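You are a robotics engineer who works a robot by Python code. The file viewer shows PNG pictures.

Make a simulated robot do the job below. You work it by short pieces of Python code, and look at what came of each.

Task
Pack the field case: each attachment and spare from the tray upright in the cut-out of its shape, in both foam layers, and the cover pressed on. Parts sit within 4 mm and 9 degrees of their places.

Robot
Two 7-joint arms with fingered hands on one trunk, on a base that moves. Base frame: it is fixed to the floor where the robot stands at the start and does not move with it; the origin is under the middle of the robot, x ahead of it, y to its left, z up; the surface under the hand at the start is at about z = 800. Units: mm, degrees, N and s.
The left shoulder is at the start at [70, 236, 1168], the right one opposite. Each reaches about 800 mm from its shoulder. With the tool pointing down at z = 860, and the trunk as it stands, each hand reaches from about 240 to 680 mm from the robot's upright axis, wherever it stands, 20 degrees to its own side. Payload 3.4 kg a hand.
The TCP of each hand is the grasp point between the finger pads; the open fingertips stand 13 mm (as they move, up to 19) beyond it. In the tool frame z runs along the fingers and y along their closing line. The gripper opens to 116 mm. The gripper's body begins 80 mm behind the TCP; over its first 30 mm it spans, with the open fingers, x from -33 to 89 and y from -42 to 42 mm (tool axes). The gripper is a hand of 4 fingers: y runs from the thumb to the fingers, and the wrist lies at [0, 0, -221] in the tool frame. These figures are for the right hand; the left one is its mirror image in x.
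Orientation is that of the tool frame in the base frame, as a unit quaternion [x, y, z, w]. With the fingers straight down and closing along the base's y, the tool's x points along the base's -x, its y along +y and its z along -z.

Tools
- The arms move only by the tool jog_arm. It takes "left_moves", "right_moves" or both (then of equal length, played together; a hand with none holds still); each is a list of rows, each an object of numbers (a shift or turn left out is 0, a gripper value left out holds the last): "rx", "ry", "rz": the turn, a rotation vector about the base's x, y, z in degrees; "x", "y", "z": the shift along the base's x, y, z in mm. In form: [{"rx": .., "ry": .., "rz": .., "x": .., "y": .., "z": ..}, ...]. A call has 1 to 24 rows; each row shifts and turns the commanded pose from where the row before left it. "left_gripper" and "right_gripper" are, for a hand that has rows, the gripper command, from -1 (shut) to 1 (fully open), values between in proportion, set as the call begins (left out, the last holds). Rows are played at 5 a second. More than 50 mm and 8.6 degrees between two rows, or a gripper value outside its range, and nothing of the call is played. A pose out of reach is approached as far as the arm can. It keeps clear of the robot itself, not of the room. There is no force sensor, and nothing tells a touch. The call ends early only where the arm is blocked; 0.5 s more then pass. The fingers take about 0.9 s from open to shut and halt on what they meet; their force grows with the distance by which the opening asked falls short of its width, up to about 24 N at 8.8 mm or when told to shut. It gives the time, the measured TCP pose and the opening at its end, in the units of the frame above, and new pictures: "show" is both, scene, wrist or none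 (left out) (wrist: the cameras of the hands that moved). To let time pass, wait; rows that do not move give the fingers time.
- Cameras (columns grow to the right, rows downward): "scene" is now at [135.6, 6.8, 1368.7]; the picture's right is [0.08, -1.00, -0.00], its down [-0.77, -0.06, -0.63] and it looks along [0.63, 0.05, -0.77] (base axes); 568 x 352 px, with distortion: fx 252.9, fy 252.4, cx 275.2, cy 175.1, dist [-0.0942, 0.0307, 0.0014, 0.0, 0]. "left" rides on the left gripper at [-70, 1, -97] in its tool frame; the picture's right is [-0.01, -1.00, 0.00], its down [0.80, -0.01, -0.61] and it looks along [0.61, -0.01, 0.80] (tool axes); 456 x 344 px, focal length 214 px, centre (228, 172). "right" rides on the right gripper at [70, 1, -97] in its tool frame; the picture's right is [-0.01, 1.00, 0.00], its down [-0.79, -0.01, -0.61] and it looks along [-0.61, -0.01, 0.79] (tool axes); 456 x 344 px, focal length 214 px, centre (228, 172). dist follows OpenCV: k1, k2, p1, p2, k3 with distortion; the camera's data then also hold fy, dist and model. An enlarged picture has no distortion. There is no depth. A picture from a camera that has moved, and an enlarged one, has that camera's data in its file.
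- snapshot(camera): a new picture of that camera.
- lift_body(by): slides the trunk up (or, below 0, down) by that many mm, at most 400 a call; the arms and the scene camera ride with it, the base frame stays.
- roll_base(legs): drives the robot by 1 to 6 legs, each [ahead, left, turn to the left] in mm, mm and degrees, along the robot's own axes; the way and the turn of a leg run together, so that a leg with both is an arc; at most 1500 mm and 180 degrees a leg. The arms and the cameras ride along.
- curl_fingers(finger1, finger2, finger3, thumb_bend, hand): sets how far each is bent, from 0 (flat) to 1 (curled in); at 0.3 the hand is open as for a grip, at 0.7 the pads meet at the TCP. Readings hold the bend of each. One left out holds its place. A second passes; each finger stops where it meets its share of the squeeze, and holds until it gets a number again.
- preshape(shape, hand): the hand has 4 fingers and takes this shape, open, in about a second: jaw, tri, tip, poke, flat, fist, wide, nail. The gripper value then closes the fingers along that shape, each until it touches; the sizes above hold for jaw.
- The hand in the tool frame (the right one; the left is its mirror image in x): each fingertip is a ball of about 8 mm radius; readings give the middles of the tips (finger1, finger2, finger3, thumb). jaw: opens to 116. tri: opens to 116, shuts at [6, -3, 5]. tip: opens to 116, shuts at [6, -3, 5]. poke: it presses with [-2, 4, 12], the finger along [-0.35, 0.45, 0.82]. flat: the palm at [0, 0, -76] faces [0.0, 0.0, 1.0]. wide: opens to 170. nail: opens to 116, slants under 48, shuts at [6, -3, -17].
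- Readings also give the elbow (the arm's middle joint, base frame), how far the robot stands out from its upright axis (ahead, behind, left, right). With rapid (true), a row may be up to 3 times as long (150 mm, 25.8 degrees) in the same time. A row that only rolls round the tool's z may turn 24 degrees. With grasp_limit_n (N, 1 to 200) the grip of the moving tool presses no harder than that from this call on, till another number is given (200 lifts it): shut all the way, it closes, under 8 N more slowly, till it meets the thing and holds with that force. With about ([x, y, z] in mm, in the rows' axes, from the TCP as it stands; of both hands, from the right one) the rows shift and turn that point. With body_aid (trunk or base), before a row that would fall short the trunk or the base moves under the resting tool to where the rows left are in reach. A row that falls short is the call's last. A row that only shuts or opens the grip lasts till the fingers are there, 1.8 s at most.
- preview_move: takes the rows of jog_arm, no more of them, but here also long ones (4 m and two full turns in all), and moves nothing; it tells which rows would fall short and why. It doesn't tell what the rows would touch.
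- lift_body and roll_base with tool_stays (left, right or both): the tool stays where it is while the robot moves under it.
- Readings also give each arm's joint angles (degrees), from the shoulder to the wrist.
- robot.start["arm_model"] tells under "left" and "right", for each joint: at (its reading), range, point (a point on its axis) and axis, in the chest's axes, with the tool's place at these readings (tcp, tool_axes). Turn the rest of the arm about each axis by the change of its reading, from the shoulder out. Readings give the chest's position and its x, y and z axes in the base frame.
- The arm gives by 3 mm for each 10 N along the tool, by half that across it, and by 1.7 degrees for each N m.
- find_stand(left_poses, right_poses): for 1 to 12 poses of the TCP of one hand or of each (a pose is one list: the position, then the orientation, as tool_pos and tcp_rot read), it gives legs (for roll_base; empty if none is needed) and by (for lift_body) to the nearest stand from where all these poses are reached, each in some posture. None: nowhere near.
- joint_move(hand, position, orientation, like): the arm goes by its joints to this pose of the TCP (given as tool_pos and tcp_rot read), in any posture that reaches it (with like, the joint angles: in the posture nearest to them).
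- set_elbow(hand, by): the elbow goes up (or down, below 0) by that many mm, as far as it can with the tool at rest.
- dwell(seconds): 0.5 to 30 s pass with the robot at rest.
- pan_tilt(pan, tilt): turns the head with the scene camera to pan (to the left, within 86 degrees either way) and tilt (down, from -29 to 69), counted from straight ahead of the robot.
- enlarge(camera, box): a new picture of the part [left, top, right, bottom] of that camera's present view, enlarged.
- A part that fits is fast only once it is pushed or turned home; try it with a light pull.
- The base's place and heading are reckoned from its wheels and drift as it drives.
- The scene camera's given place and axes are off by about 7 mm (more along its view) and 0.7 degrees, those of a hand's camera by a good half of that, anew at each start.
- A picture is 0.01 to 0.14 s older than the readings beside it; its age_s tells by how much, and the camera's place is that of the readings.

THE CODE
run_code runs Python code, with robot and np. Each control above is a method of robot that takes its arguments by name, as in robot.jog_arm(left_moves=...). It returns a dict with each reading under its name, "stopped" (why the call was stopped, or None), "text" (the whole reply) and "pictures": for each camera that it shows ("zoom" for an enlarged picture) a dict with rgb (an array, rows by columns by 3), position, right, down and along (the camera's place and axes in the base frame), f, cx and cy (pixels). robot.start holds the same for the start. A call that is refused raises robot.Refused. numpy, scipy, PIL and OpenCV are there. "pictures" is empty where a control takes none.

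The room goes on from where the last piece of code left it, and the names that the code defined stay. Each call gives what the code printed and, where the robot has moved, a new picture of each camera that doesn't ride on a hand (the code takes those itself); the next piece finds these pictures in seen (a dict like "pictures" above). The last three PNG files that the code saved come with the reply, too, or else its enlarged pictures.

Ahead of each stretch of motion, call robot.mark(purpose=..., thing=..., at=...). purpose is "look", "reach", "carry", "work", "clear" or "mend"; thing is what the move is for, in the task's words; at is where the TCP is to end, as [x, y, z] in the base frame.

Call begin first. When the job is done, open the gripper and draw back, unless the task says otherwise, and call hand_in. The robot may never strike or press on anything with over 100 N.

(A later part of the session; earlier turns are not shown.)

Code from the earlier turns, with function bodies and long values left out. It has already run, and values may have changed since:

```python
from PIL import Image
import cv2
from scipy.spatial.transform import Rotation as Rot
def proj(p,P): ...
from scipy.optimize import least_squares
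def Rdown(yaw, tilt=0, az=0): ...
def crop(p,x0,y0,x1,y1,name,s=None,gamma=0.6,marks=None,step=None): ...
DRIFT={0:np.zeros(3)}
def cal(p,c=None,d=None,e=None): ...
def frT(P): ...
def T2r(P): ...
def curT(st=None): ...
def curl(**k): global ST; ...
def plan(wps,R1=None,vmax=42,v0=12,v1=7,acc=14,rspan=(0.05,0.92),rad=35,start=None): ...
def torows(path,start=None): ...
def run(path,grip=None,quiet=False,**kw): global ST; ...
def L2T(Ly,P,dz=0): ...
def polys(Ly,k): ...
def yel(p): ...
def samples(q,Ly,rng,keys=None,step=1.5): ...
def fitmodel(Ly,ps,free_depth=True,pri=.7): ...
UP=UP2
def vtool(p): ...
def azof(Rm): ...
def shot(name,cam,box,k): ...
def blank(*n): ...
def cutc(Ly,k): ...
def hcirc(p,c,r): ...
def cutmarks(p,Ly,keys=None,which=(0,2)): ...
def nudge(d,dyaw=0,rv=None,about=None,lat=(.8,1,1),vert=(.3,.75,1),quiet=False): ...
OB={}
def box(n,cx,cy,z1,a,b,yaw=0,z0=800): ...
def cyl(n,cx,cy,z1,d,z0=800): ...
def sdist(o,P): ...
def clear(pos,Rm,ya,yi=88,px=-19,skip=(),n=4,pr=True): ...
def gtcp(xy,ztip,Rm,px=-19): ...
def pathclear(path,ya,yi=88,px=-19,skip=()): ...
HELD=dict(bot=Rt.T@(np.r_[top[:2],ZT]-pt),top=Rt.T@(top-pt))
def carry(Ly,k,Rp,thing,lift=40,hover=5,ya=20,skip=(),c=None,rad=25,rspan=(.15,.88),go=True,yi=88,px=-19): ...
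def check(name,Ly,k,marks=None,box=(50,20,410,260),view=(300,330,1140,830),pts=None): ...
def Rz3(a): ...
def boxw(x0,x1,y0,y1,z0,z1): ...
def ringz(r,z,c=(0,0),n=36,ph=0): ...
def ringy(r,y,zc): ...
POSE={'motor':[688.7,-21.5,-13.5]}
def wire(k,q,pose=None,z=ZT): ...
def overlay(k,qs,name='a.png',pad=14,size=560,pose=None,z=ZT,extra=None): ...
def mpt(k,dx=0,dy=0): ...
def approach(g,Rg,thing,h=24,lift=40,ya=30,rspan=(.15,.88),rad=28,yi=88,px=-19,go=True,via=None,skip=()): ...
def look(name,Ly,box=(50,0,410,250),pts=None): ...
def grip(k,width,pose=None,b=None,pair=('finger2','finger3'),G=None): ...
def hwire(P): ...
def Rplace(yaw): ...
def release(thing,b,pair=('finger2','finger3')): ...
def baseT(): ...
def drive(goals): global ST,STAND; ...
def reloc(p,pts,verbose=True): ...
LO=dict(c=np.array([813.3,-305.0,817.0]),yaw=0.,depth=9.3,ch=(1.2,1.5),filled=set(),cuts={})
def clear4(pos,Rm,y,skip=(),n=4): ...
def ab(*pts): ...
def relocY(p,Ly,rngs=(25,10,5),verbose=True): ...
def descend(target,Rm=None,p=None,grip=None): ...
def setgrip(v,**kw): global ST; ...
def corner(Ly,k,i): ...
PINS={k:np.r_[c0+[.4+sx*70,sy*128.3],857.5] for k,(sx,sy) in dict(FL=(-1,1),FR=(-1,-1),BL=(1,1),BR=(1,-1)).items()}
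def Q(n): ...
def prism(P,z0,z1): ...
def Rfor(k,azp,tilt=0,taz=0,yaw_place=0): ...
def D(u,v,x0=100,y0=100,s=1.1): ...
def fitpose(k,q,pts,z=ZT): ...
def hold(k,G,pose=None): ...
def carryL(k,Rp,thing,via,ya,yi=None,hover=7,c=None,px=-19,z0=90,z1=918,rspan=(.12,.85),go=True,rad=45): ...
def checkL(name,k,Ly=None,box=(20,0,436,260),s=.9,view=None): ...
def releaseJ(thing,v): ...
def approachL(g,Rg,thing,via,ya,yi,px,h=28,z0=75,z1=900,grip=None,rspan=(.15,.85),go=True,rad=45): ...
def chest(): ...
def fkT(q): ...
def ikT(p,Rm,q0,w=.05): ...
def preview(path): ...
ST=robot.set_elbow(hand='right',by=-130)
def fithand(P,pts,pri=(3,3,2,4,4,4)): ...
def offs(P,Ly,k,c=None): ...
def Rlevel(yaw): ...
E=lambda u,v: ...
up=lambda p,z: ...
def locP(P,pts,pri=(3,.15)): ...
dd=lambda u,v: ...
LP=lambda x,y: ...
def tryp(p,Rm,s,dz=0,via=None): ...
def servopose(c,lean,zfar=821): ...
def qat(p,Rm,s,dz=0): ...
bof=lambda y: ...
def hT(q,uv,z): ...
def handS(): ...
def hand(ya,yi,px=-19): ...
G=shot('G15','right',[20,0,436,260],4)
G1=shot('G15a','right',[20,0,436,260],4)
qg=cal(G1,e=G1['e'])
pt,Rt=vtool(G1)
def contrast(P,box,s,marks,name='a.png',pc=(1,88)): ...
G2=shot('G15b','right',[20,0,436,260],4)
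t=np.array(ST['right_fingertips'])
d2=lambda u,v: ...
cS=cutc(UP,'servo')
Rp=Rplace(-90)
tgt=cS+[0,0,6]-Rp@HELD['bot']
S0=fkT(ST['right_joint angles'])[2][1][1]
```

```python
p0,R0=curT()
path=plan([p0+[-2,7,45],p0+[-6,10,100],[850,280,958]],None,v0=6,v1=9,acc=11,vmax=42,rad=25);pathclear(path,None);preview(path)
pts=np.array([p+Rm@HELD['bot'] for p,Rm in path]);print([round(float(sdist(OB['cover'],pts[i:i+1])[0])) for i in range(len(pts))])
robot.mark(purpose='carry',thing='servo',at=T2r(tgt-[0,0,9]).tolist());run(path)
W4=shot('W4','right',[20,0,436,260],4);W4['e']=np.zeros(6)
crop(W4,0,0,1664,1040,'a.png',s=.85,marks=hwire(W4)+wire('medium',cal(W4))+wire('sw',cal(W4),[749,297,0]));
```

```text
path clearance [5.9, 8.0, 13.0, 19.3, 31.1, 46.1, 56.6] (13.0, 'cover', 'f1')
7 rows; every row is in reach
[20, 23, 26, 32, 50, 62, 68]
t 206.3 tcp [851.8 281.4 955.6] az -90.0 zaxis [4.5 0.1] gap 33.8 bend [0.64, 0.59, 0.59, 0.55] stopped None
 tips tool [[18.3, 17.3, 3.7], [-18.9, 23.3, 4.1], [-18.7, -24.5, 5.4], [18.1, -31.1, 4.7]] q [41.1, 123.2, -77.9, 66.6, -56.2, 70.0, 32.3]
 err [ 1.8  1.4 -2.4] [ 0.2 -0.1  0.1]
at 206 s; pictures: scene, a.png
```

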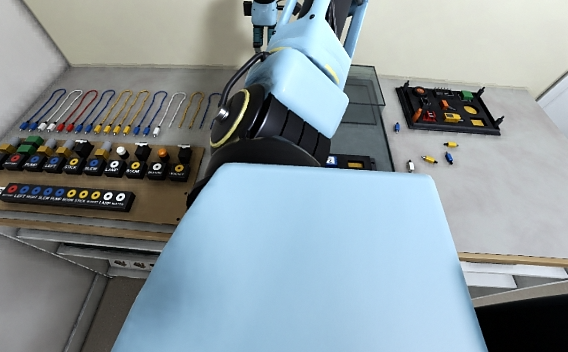

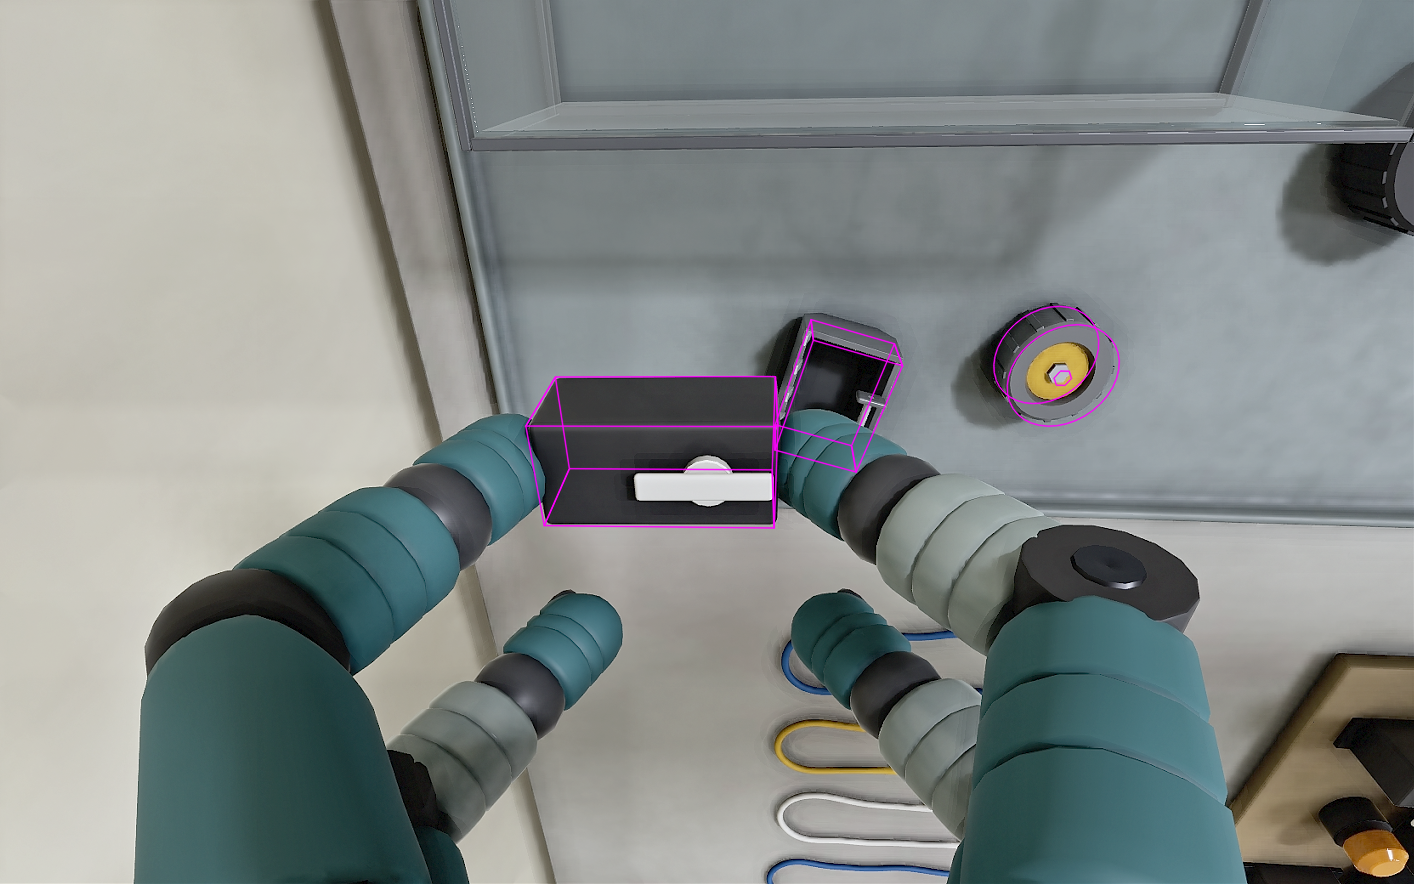

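```python
def servopath(dy,tg):
    p0,_=curT();t=tg+[0,dy,0]
    return plan([[690,.45*p0[1]+.55*t[1],945],np.r_[t[:2],895],t],Rp,v0=10,v1=4,acc=13,vmax=47,rad=60,rspan=(.03,.85))
for s in (-100,-130,-160):
    try: print(s,end=' ');preview(servopath(S0-s,tgt))
    except AssertionError: pass
```

```text
-100 17 rows; every row is in reach
-130 17 rows; every row is in reach
-160 17 rows; every row is in reach
at 206 s; pictures: scene
```

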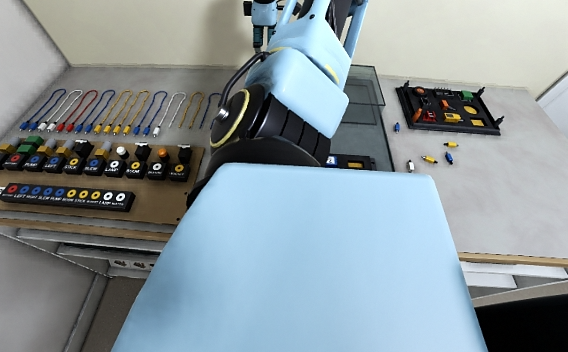

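```python
bp,h=baseT();print(bp,h);drive([(bp[0],bp[1]-350,h)])
print(curT()[0],fkT(ST['right_joint angles'])[2][1])
S7=shot('S7','scene',[90,50,380,230],4);S7['e']=np.zeros(6)
W5=shot('W5','right',[0,0,456,260],3);W5['e']=np.zeros(6)
crop(S7,0,0,1160,720,'a.png',s=1.1,marks=cutmarks(S7,UP,which=(0,))+cutmarks(S7,LO,which=(0,)));
crop(W5,0,0,1368,780,'b.png',s=1,marks=hwire(W5)+[proj(cal(W5),frT(w)) for w in boxw(718,910,-59,228.5,804.2,881)]+[proj(cal(W5),frT(v[None])) for v in (PINS['FL'],PINS['BL'])]);
```

```text
[ 83.9 150.2] 90.38550312148857
legs [[-350.     2.4    0. ]]
None [55.4, -213.9, 83.2] (array([  84.1, -211.4]), np.float64(89.98550312148858)) 209.3
[848.1 -88.  955.7] [ 320.1 -145.  1145.1]
at 209 s; pictures: scene, a.png, b.png
```

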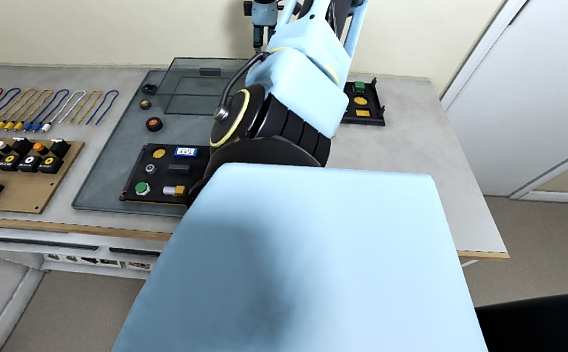

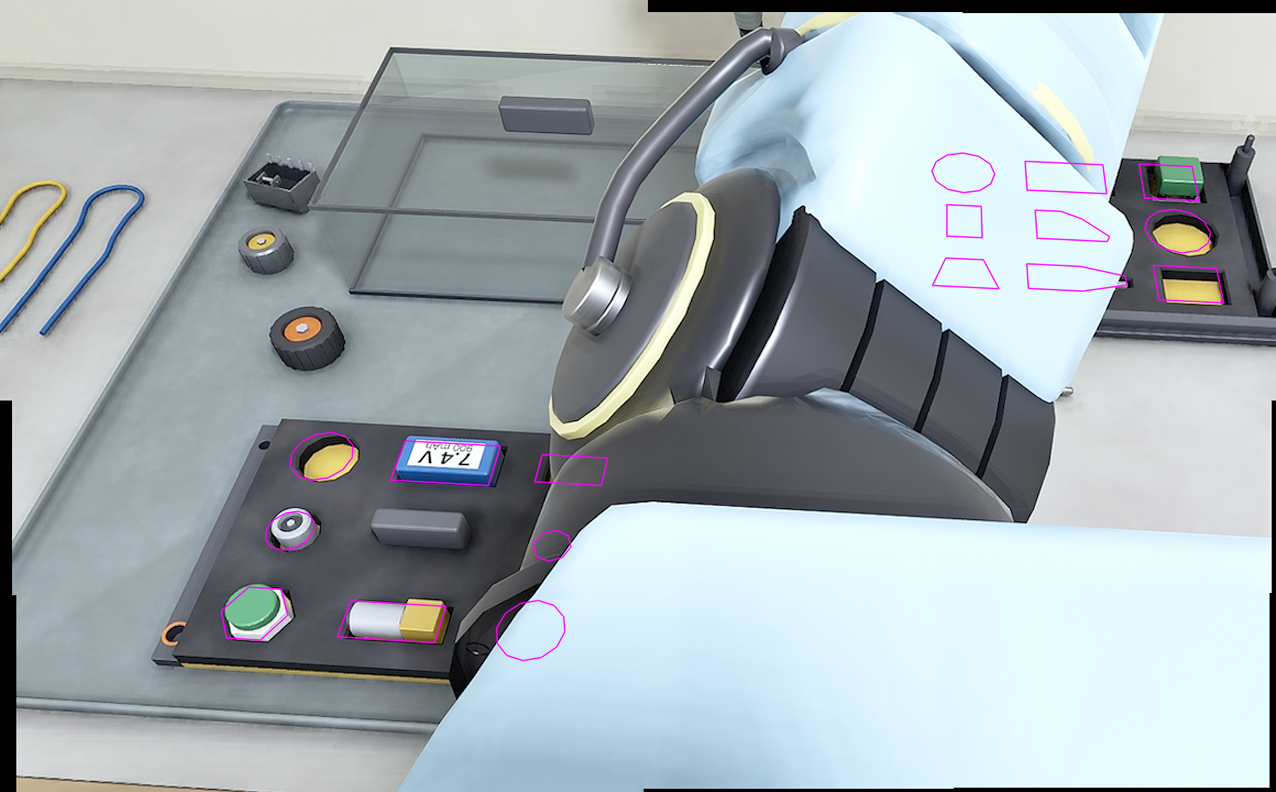

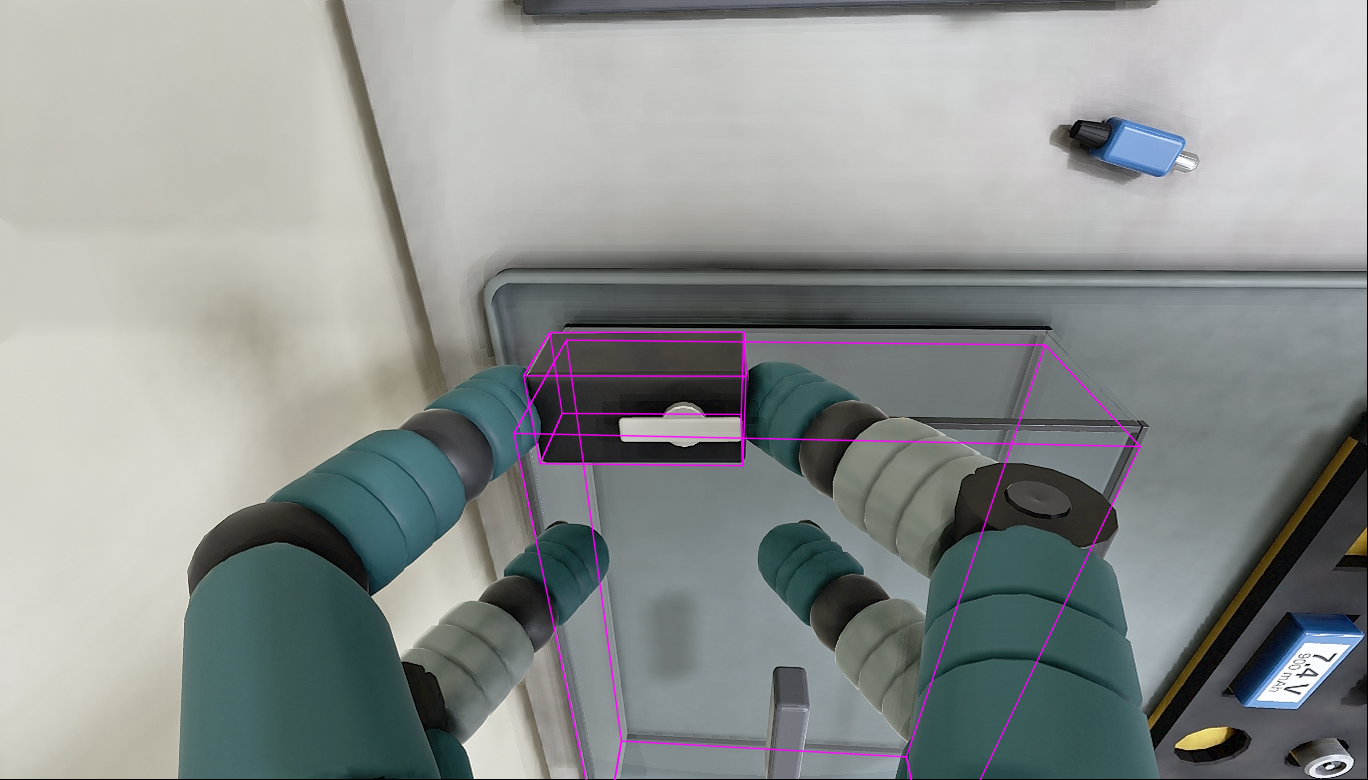

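```python
def relocB(p,Lys=(UP,LO),rngs=(14,8,4)):
    yel(p);d0=DRIFT[p['stand']].copy();x=np.r_[d0,np.zeros(6)]
    for rng in rngs:
        S=[s for Ly in Lys for s in samples(cal(p,d=x[:3],e=x[3:]),Ly,rng)]
        X=frT(np.array([s[4] for s in S]));N=np.array([s[5] for s in S]);Uo=np.array([s[6] for s in S])
        f=lambda x:np.r_[((proj(cal(p,d=x[:3],e=x[3:]),X)-Uo)*N).sum(1)/2.5,(x[:3]-d0)/[10,10,.7],x[3:6]/.8,x[6:]/.1]
        x=least_squares(f,x,loss='cauchy',f_scale=max(.6,rng/10)).x
    DRIFT[p['stand']]=x[:3];p['e']=x[3:]
    with np.printoptions(precision=2): print('n',len(S),{k:sum(s[0]==k for s in S) for k in {s[0] for s in S}},'med %.2f'%np.median(np.abs(f(x)[:len(S)]*2.5)),'drift',d0,'->',x[:3],'e',x[3:],'base',baseT())
print(UP['filled'],LO['filled'])
relocB(S7);print(curT()[0])
crop(W5,0,0,1368,780,'b.png',s=1,marks=cutmarks(W5,UP,which=(0,))+[proj(cal(W5),frT(w)) for w in boxw(718,910,-59,228.5,804.2,881)]);
path=servopath(0,tgt);pathclear(path,None);preview(path)
pts=np.array([p+Rm@HELD['bot'] for p,Rm in path]);print('part clearance',[round(min(sdist(o,pts[i:i+1])[0] for n,o in OB.items())) for i in range(len(pts))])
```

```text
{'motor', 'battery', 'roller', 'hex', 'beacon', 'sw_near'} {'narrow', 'ripper', 'wide', 'hammer', 'red', 'compactor', 'wheel_far'}
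n 182 {'medium': 80, 'wheel_mid': 59, 'sw_far': 41, 'servo': 2} med 0.13 drift [ 3.44 -5.82  3.19] -> [ 4.67 -3.24  3.34] e [-0.01 -0.01  0.    0.01 -0.   -0.  ] base (array([  85.71, -208.58]), np.float64(90.14156721110776))
[849.3 -83.1 955.7]
path clearance [58.9, 58.3, 57.3, 55.9, 53.9, 52.2, 50.7, 48.3, 45.4, 47.0, 58.2, 75.6, 63.9, 44.7, 27.3, 14.7, 9.0] (7.9, 'upper', 'f1')
17 rows; every row is in reach
part clearance [69, 66, 62, 57, 52, 50, 47, 53, 68, 87, 86, 71, 54, 33, 17, 8, 6]
at 209 s; pictures: scene, b.png
```

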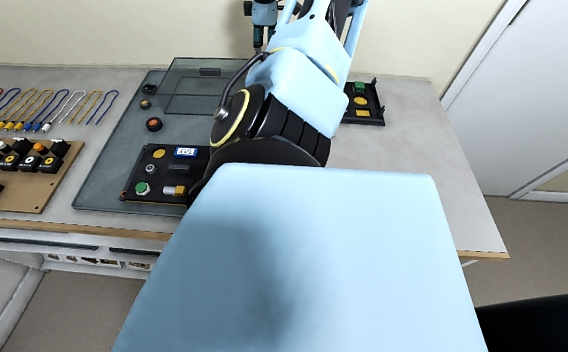

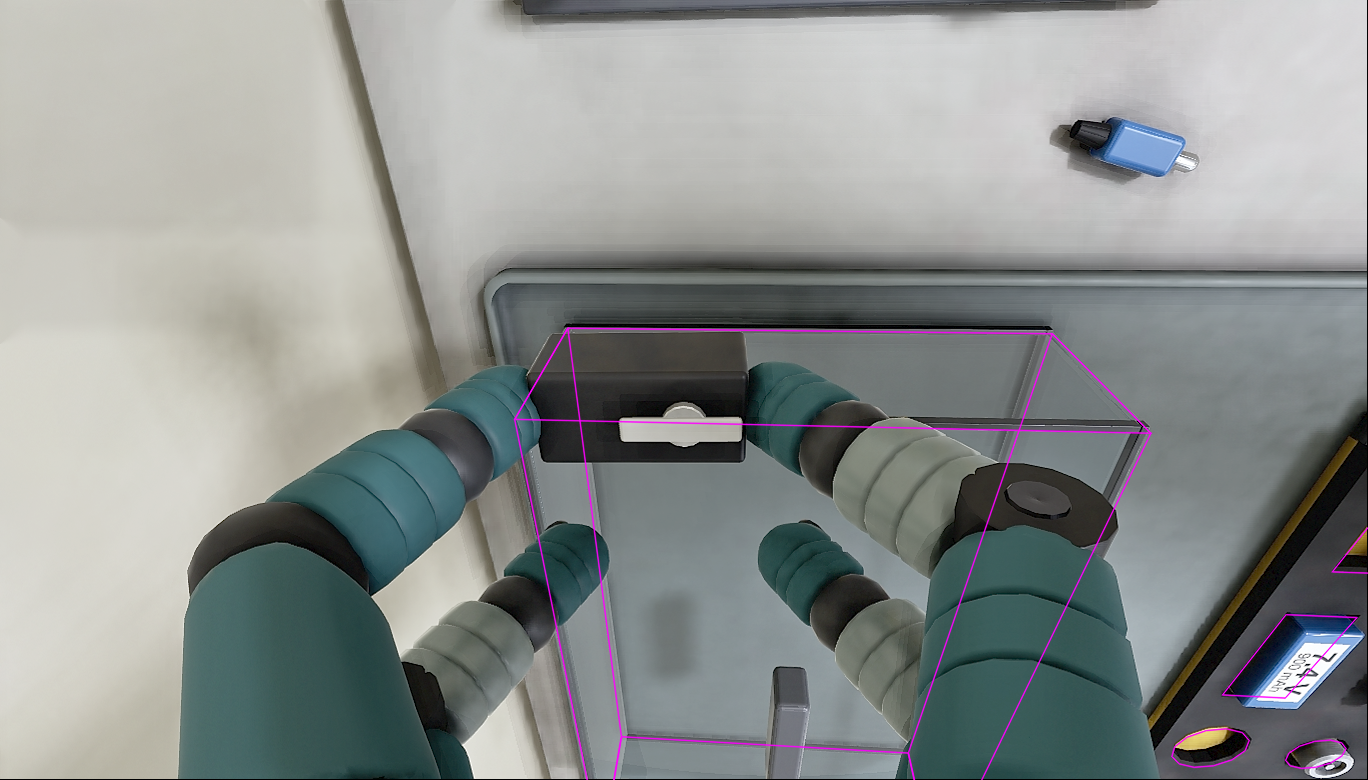

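```python
robot.mark(purpose='carry',thing='servo',at=T2r(tgt-[0,0,9]).tolist());run(path)
P=shot('C15','right',[20,0,436,260],4);P['e']=np.zeros(6)
crop(P,200,0,1400,900,'a.png',s=1.1,marks=cutmarks(P,UP,which=(0,))+hwire(P));offs(P,UP,'servo')
```

```text
t 213.0 tcp [573.8  31.5 843.7] az 179.1 zaxis [-0.6 -3.7] gap 33.8 bend [0.64, 0.59, 0.59, 0.55] stopped None
 tips tool [[18.3, 17.3, 3.7], [-18.9, 23.3, 4.1], [-18.7, -24.5, 5.4], [18.1, -31.1, 4.7]] q [-3.3, 135.2, -50.9, 123.6, -56.1, 32.3, 172.4]
 err [-1.1 -0.6  1.3] [-0.3 -0.  -0.1]
bottom - cut [-0.6 -1.1  6.7] yaw -90.0 part tilt [-0.   0.4] tips above foam [11.7 10.5 12.4 13.9]
at 213 s; pictures: scene, a.png
```

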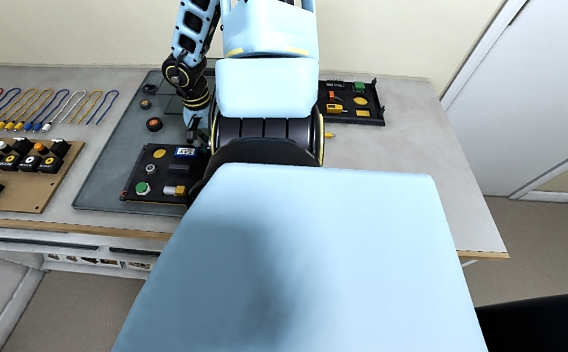

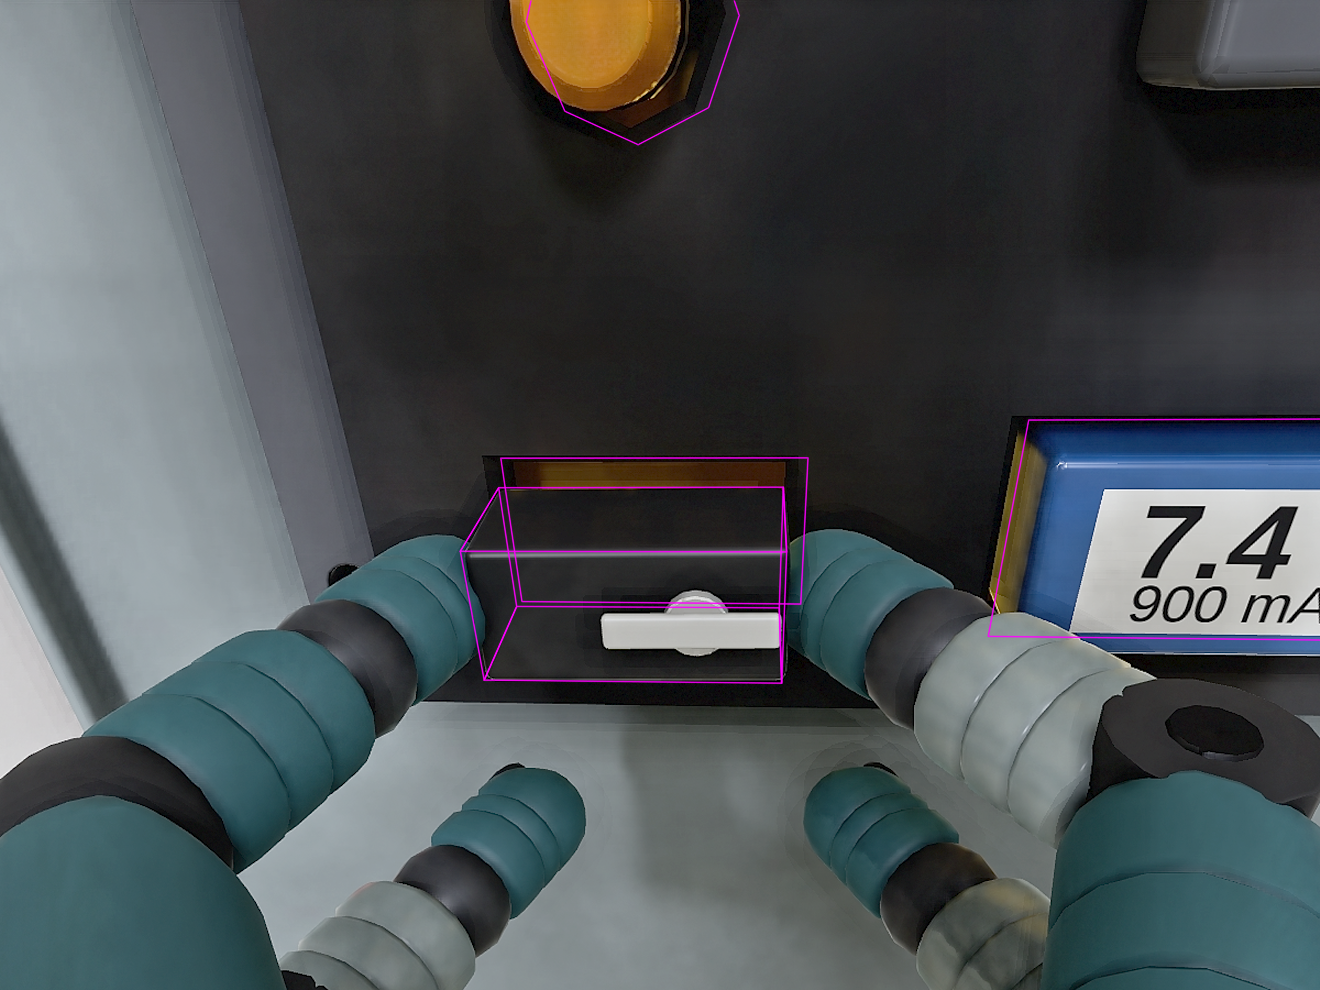

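```python
print(UP['cuts']['battery'],UP['cuts']['beacon'])
crop(P,600,370,1200,620,'a.png',s=2.3,gamma=.45);
crop(P,600,0,1400,200,'b.png',s=1.7,gamma=.45);
```

```text
[[ 74.   30.8]
 [ 74.  -31.1]
 [ 42.1 -31.1]
 [ 42.1  30.8]] [[  0.1 -68.7]
 [  8.1 -72.1]
 [ 11.3 -80.1]
 [  8.1 -88.1]
 [  0.1 -91.4]
 [ -7.8 -88.1]
 [-11.1 -80.1]
 [ -7.8 -72.1]]
at 213 s; pictures: a.png, b.png
```

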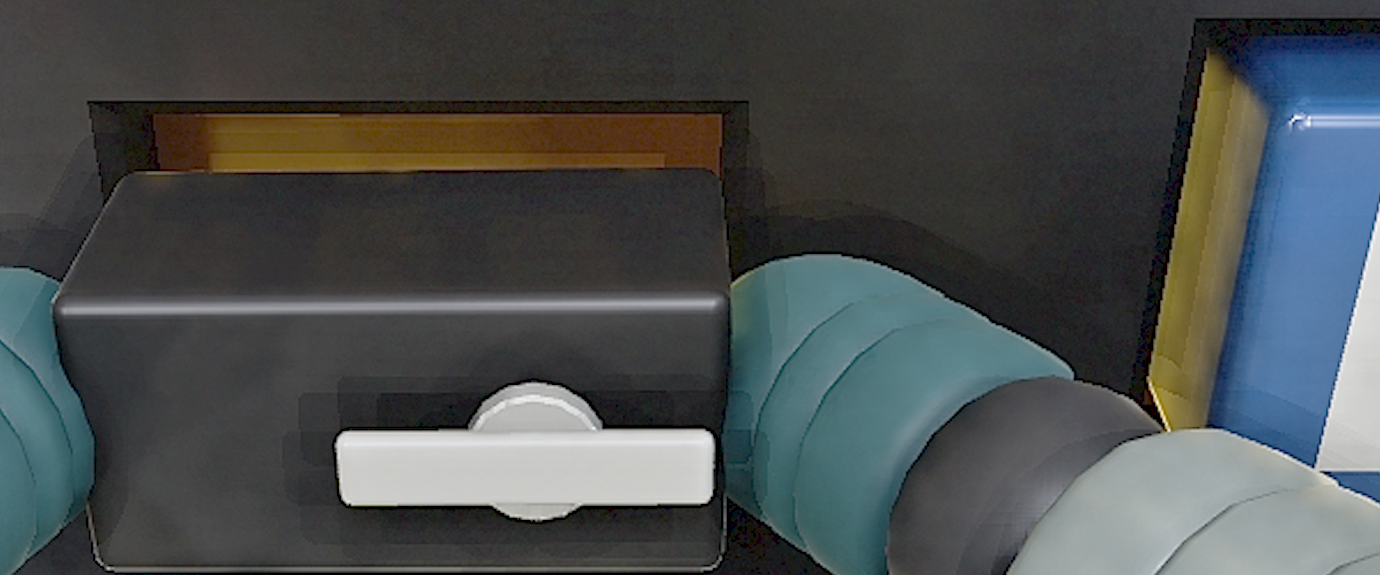

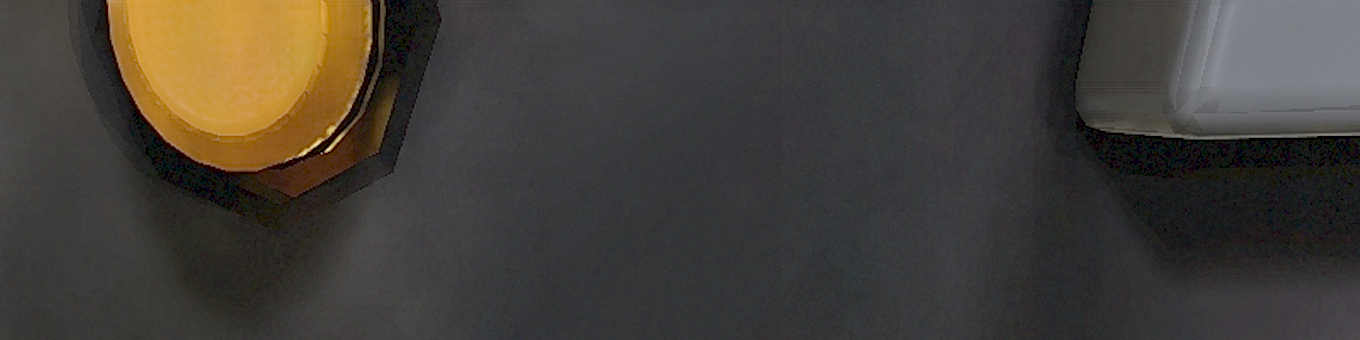

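```python
UPp=lambda x,y:L2T(UP,[x,y])[0]
da=lambda u,v:D(u,v,600,370,2.3);db=lambda u,v:D(u,v,600,0,1.7)
locP(P,[(UPp(47,-101.1),da(88,101)),(UPp(47,-59.2),da(749,100)),(UPp(42.1,-31.1),da(1195,18)),(UPp(0.1,-68.7),db(441,20)),(UPp(8.1,-72.1),db(392,172)),(UPp(8.1,-88.1),db(152,176))])
b=offs(P,UP,'servo')
p0,R0=curT();preview([(p0+[-b[0],-b[1],-9],R0)])
```

```text
e [ 1.7  0.4 -0.6 -0.   0.   0. ] res [ 5.9  0.5 -3.5  0.5  1.6  1.8 -3.   1.7 -1.7 -3.4 10.  -2.5]
vision tcp [574.3  32.8 843.7] az 179.2
bottom - cut [-0.6  0.7  7.3] yaw -90.0 part tilt [-0.   0.3] tips above foam [12.3 11.1 12.9 14.4]
1 rows; every row is in reach
at 213 s; pictures: scene
```

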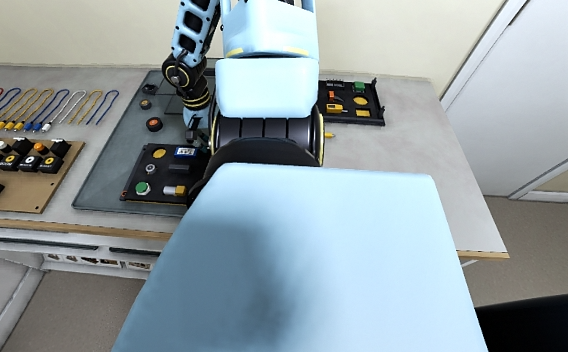

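```python
nudge([.3,-.8,-10.6])
P2=shot('C15b','right',[20,0,436,260],4);P2['e']=P['e'].copy();offs(P2,UP,'servo')
crop(P2,500,330,1300,700,'a.png',s=1.7,gamma=.45,marks=cutmarks(P2,UP,which=(0,))+hwire(P2));
```

```text
t 214.0 tcp [575.1  30.1 833.3] az 179.3 zaxis [-0.6 -3.6] gap 33.3 bend [0.64, 0.59, 0.59, 0.55] stopped None
 tips tool [[18.3, 17.3, 3.7], [-18.9, 23.3, 4.1], [-18.7, -24.5, 5.4], [18.1, -31.1, 4.7]] q [-6.1, 134.6, -50.3, 122.9, -55.5, 30.2, 172.0]
 err [ 1.1 -0.5  0.2] [0.1 0.  0.2]
bottom - cut [ 0.5  0.1 -2.5] yaw -89.8 part tilt [-0.1  0.2] tips above foam [2.5 1.4 3.1 4.5]
at 214 s; pictures: scene, a.png
```

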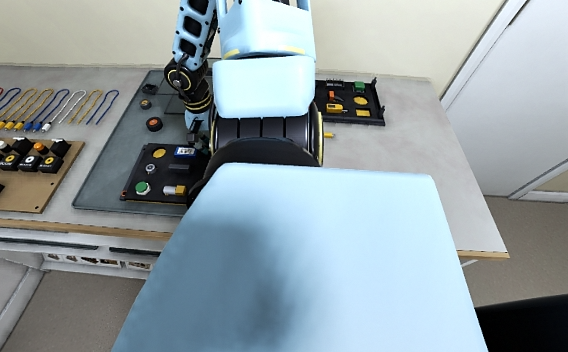

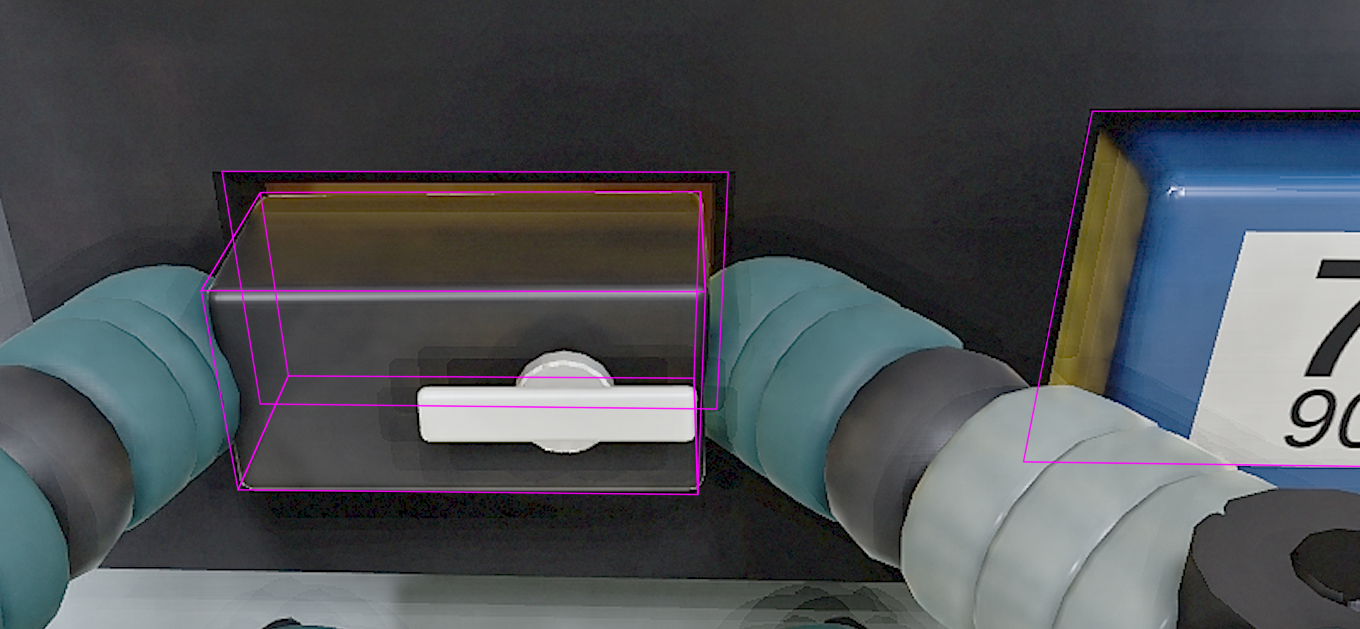

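```python
robot.mark(purpose='clear',thing='servo',at=ST['right_tool_pos'])
curl(finger1=bof(26),thumb_bend=bof(40))
P3=shot('C15c','right',[20,0,436,260],4);P3['e']=P['e'].copy();q=cal(P3,e=P3['e'])
crop(P3,500,330,1300,700,'a.png',s=1.7,gamma=.45,marks=wire('servo',q,[cS[0],cS[1],-90],z=UP['c'][2]-UP['depth']));
```

```text
t 215.4 tcp [575.6  32.1 834.9] az 179.2 zaxis [-0.6 -3.1] gap 55.1 bend [0.57, 0.59, 0.59, 0.45] stopped None
 tips tool [[19.2, 26.8, 4.9], [-18.9, 23.3, 4.1], [-18.7, -24.5, 5.4], [17.5, -43.5, 4.7]] q [-5.7, 134.7, -50.5, 122.9, -55.3, 30.2, 171.7]
at 215 s; pictures: scene, a.png
```

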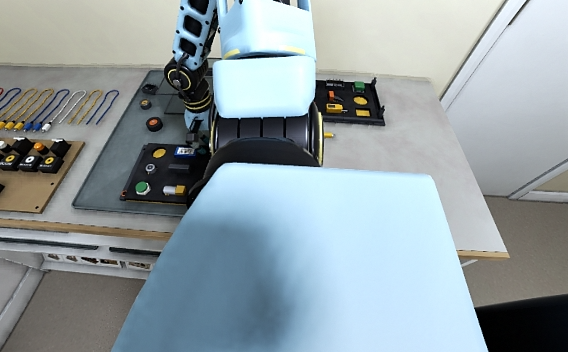

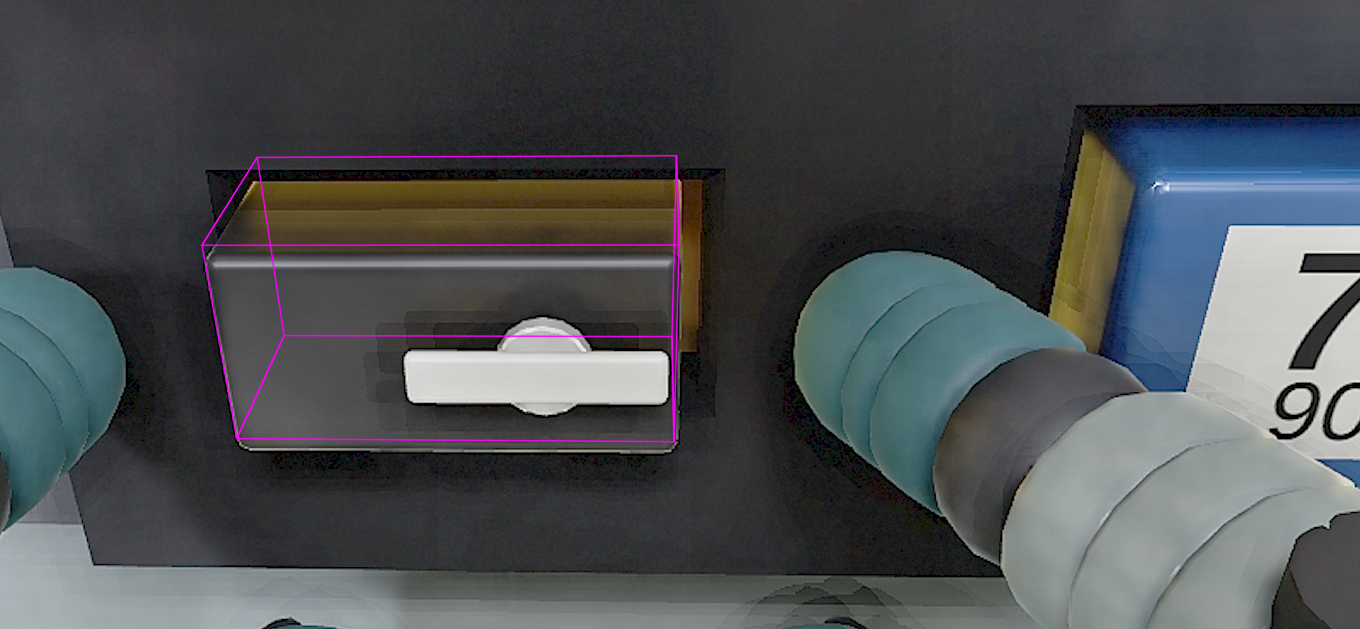

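```python
UP['filled'].add('servo');box('servo',cS[0],cS[1],835,18,38)
S0=fkT(ST['right_joint angles'])[2][1][1];print(S0)
def tryp(p,Rm,s,via=((700,-40,950),),up=70):
    p=np.array(p,float)-[0,s-S0,0];p0,R0=curT()
    path=[(p0+[0,0,50],R0)]+[(np.array(v,float),Rm) for v in via]+[(p+[0,0,up],Rm),(p,Rm)]
    return robot.preview_move(right_moves=torows(path))['text'].split('\n')[0][:130]
cW=cutc(UP,'sw_far');cM=cutc(LO,'medium');cA=cutc(LO,'wheel_mid');print(cW,cM,cA)
for s in (70,100,130):
    print(s,'sw pick',tryp([749,316,825],Rdown(-90),s),'| place',tryp(cW+[0,19,15],Rdown(-90),s,up=50),'| medium',tryp([807,312,826],Rdown(-195),s))
for s in (-170,-200,-230,-260):
    print(s,'medium place',tryp(cM+[-13,0,16],Rdown(-180),s,via=((700,-40,950),(800,-150,950))),'| wheel place',tryp(cA+[0,0,16],Rdown(-180),s,via=((700,-40,950),(800,-150,950))))
    print('    wheel pick',tryp([662,235,825],Rdown(-135),s),'| cover',tryp([814,84.5,895],Rdown(-90),s),'| layer',tryp([498.5,104.5,835],Rdown(-90),s))
```

```text
-141.18875206178876
[556.7 184.4 818.8] [ 753.6 -384.6  821. ] [ 811.6 -384.3  821. ]
70 sw pick every row is in reach | place every row is in reach | medium every row is in reach
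100 sw pick every row is in reach | place every row is in reach | medium every row is in reach
130 sw pick every row is in reach | place right hand would fall short: row 3 (row 3: joint 2 at its end (1 is at the shoulder); short by 19.0 mm and 0.0 degrees; another po | medium every row is in reach
-170 medium place every row is in reach | wheel place every row is in reach
    wheel pick every row is in reach | cover every row is in reach | layer every row is in reach
-200 medium place every row is in reach | wheel place every row is in reach
    wheel pick right hand would fall short: row 4 (row 4: joint 1 at its end (1 is at the shoulder); short by 40.0 mm and 0.0 degrees; another po | cover every row is in reach | layer every row is in reach
-230 medium place every row is in reach | wheel place every row is in reach
    wheel pick right hand would fall short: row 3, 4 (row 3: joint 1 at its end (1 is at the shoulder); short by 19.0 mm and 0.0 degrees; the las | cover right hand would fall short: row 4 (row 4: joint 1 at its end (1 is at the shoulder); short by 36.0 mm and 0.0 degrees; no clear p | layer every row is in reach
-260 medium place every row is in reach | wheel place every row is in reach
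    wheel pick right hand would fall short: row 3, 4 (row 3: joint 1 at its end (1 is at the shoulder); short by 50.0 mm and 0.0 degrees; no clea | cover right hand would fall short: row 3, 4 (row 3: the arm is stretched; short by 21.0 mm and 0.0 degrees; no clear posture reaches the | layer every row is in reach
at 215 s; pictures: scene
```

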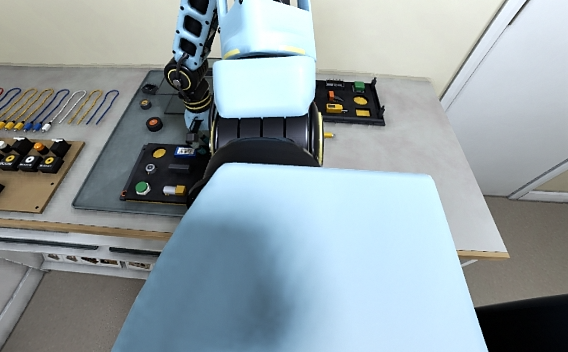

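```python
TIPS=np.array(ST['right_fingertips']);p0,_=curT();Rw=Rdown(-90)
path=plan([p0+[0,0,55],[690,85,935]],Rw,v0=8,v1=8,acc=13,vmax=45,rad=35,rspan=(.12,1));pathclear(path,None);preview(path)
robot.mark(purpose='reach',thing='small wheel',at=T2r([749,316,826]).tolist());run(path)
bp,h=baseT();drive([(bp[0],bp[1]+222,h)])
print(curT()[0],fkT(ST['right_joint angles'])[2][1])
W6=shot('W6','right',[0,0,456,260],3);W6['e']=np.zeros(6);q=cal(W6)
crop(W6,0,0,1368,780,'b.png',s=1,marks=wire('medium',q)+wire('sw',q,[749,297,0])+wire('wheel',q,[662,235,0])+cutmarks(W6,UP,which=(0,))+[proj(q,frT(w)) for w in boxw(718,910,200,228.5,804.2,881)]);
```

```text
path clearance [2.8, 7.2, 9.2, 16.2, 27.8, 39.1, 48.1, 55.3, 62.7, 53.9, 46.0, 37.2, 33.8, 36.0, 38.8, 40.1] (9.2, 'servo', 'f1')
16 rows; every row is in reach
t 219.2 tcp [688.7  83.7 932.7] az -90.0 zaxis [0.2 0. ] gap 54.0 bend [0.57, 0.59, 0.59, 0.46] stopped None
 tips tool [[19.2, 26.8, 4.9], [-18.9, 23.3, 4.1], [-18.7, -24.5, 5.4], [18.6, -42.4, 4.0]] q [20.9, 122.9, -51.0, 96.2, -59.2, 63.8, 68.5]
 err [-1.3 -1.3 -2.3] [ 0.  -0.2  0.1]
legs [[222.   -0.5   0. ]]
None [81.3, 1.5, 82.9] (array([85.4,  8.4]), np.float64(89.84156721110776)) 221.4
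[692.3 303.3 930.7] [ 323.    78.8 1145.6]
at 221 s; pictures: scene, b.png
```

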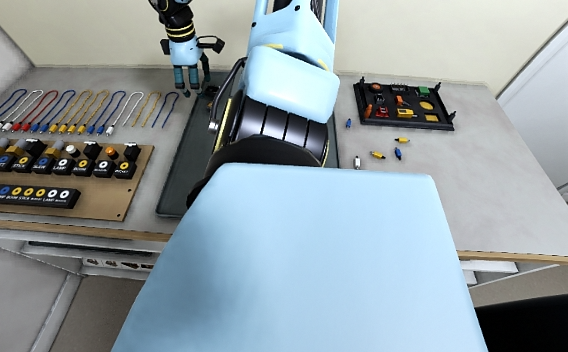

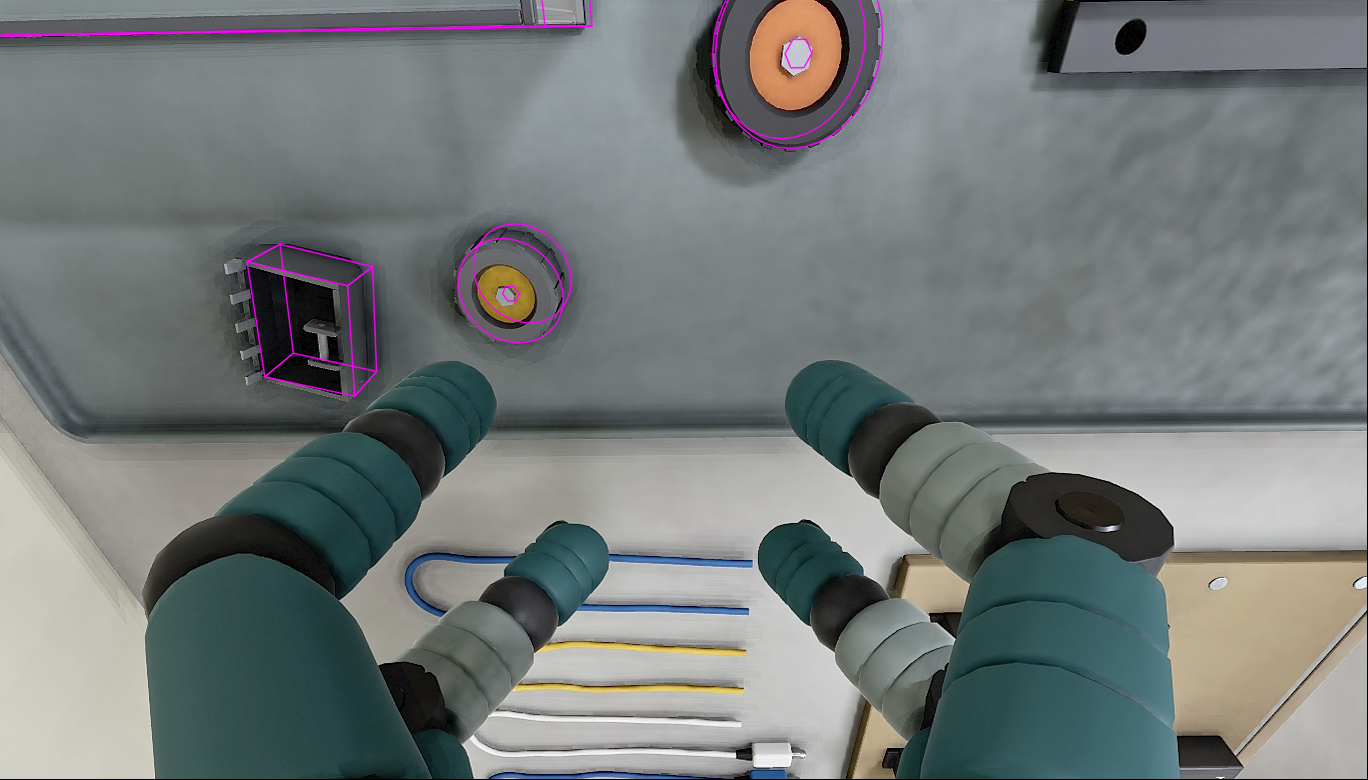

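```python
xy=hT(q,(506,295),823.2);print(xy);POSE['sw']=[xy[0],xy[1],0];cyl('sw1',xy[0],xy[1],823,33.5)
g=gtcp(xy[:2],817.5,Rw,px=19);g[2]=817.5+5.3;print(g);clear(g,Rw,32,32,19,n=6);clear(np.r_[cW[:2]+[0,19],834],Rw,30,32,19,n=5)
p0,_=curT();hov=g+[0,0,26]
path=plan([np.r_[hov[:2],895],hov],Rw,v0=10,v1=4,acc=12,vmax=40,rad=35);pathclear(path,32,32,19);preview(path)
robot.mark(purpose='reach',thing='small wheel',at=T2r(g).tolist());run(path,grip=-.17)
H=shot('H16','right',[20,0,436,260],4);H['e']=np.zeros(6);q=cal(H)
overlay('sw',[q],size=800,pad=30)
crop(H,0,0,1664,1040,'b.png',s=.8,marks=wire('sw',q)+wire('medium',q));
```

```text
[750.5 297.5 823.2]
[750.5 316.5 822.8]
[(3.3, 'medium', 'act-'), (5.3, 'tray', 'act+'), (6.9, 'sw1', 'act+'), (10.4, 'rimL', 'idle+'), (22.8, 'cover', 'cam'), (51.0, 'wheelA', 'act+')]
[(1.9, 'upper', 'act+'), (7.4, 'roller', 'act+'), (8.4, 'strips', 'act+'), (16.5, 'tray', 'act+'), (42.5, 'wheelA', 'idle-')]
path clearance [62.4, 60.5, 58.5, 40.7, 21.2, 14.1] (13.0, 'medium', 'act-')
6 rows; every row is in reach
t 223.2 tcp [751.8 316.2 849.7] az -90.2 zaxis [0.2 0. ] gap 48.3 bend [0.53, 0.54, 0.54, 0.53] stopped None
 tips tool [[19.3, 32.4, 4.2], [-19.1, 32.3, 4.0], [-19.0, -32.3, 5.3], [19.4, -32.5, 5.2]] q [13.2, 105.2, -47.6, 75.4, -64.6, 62.6, 61.0]
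 err [ 1.2 -0.4  0.9] [ 0.  -0.2 -0.2]
crop origin 664.0 273.0 scale 2.247
at 223 s; pictures: scene, a.png, b.png
```

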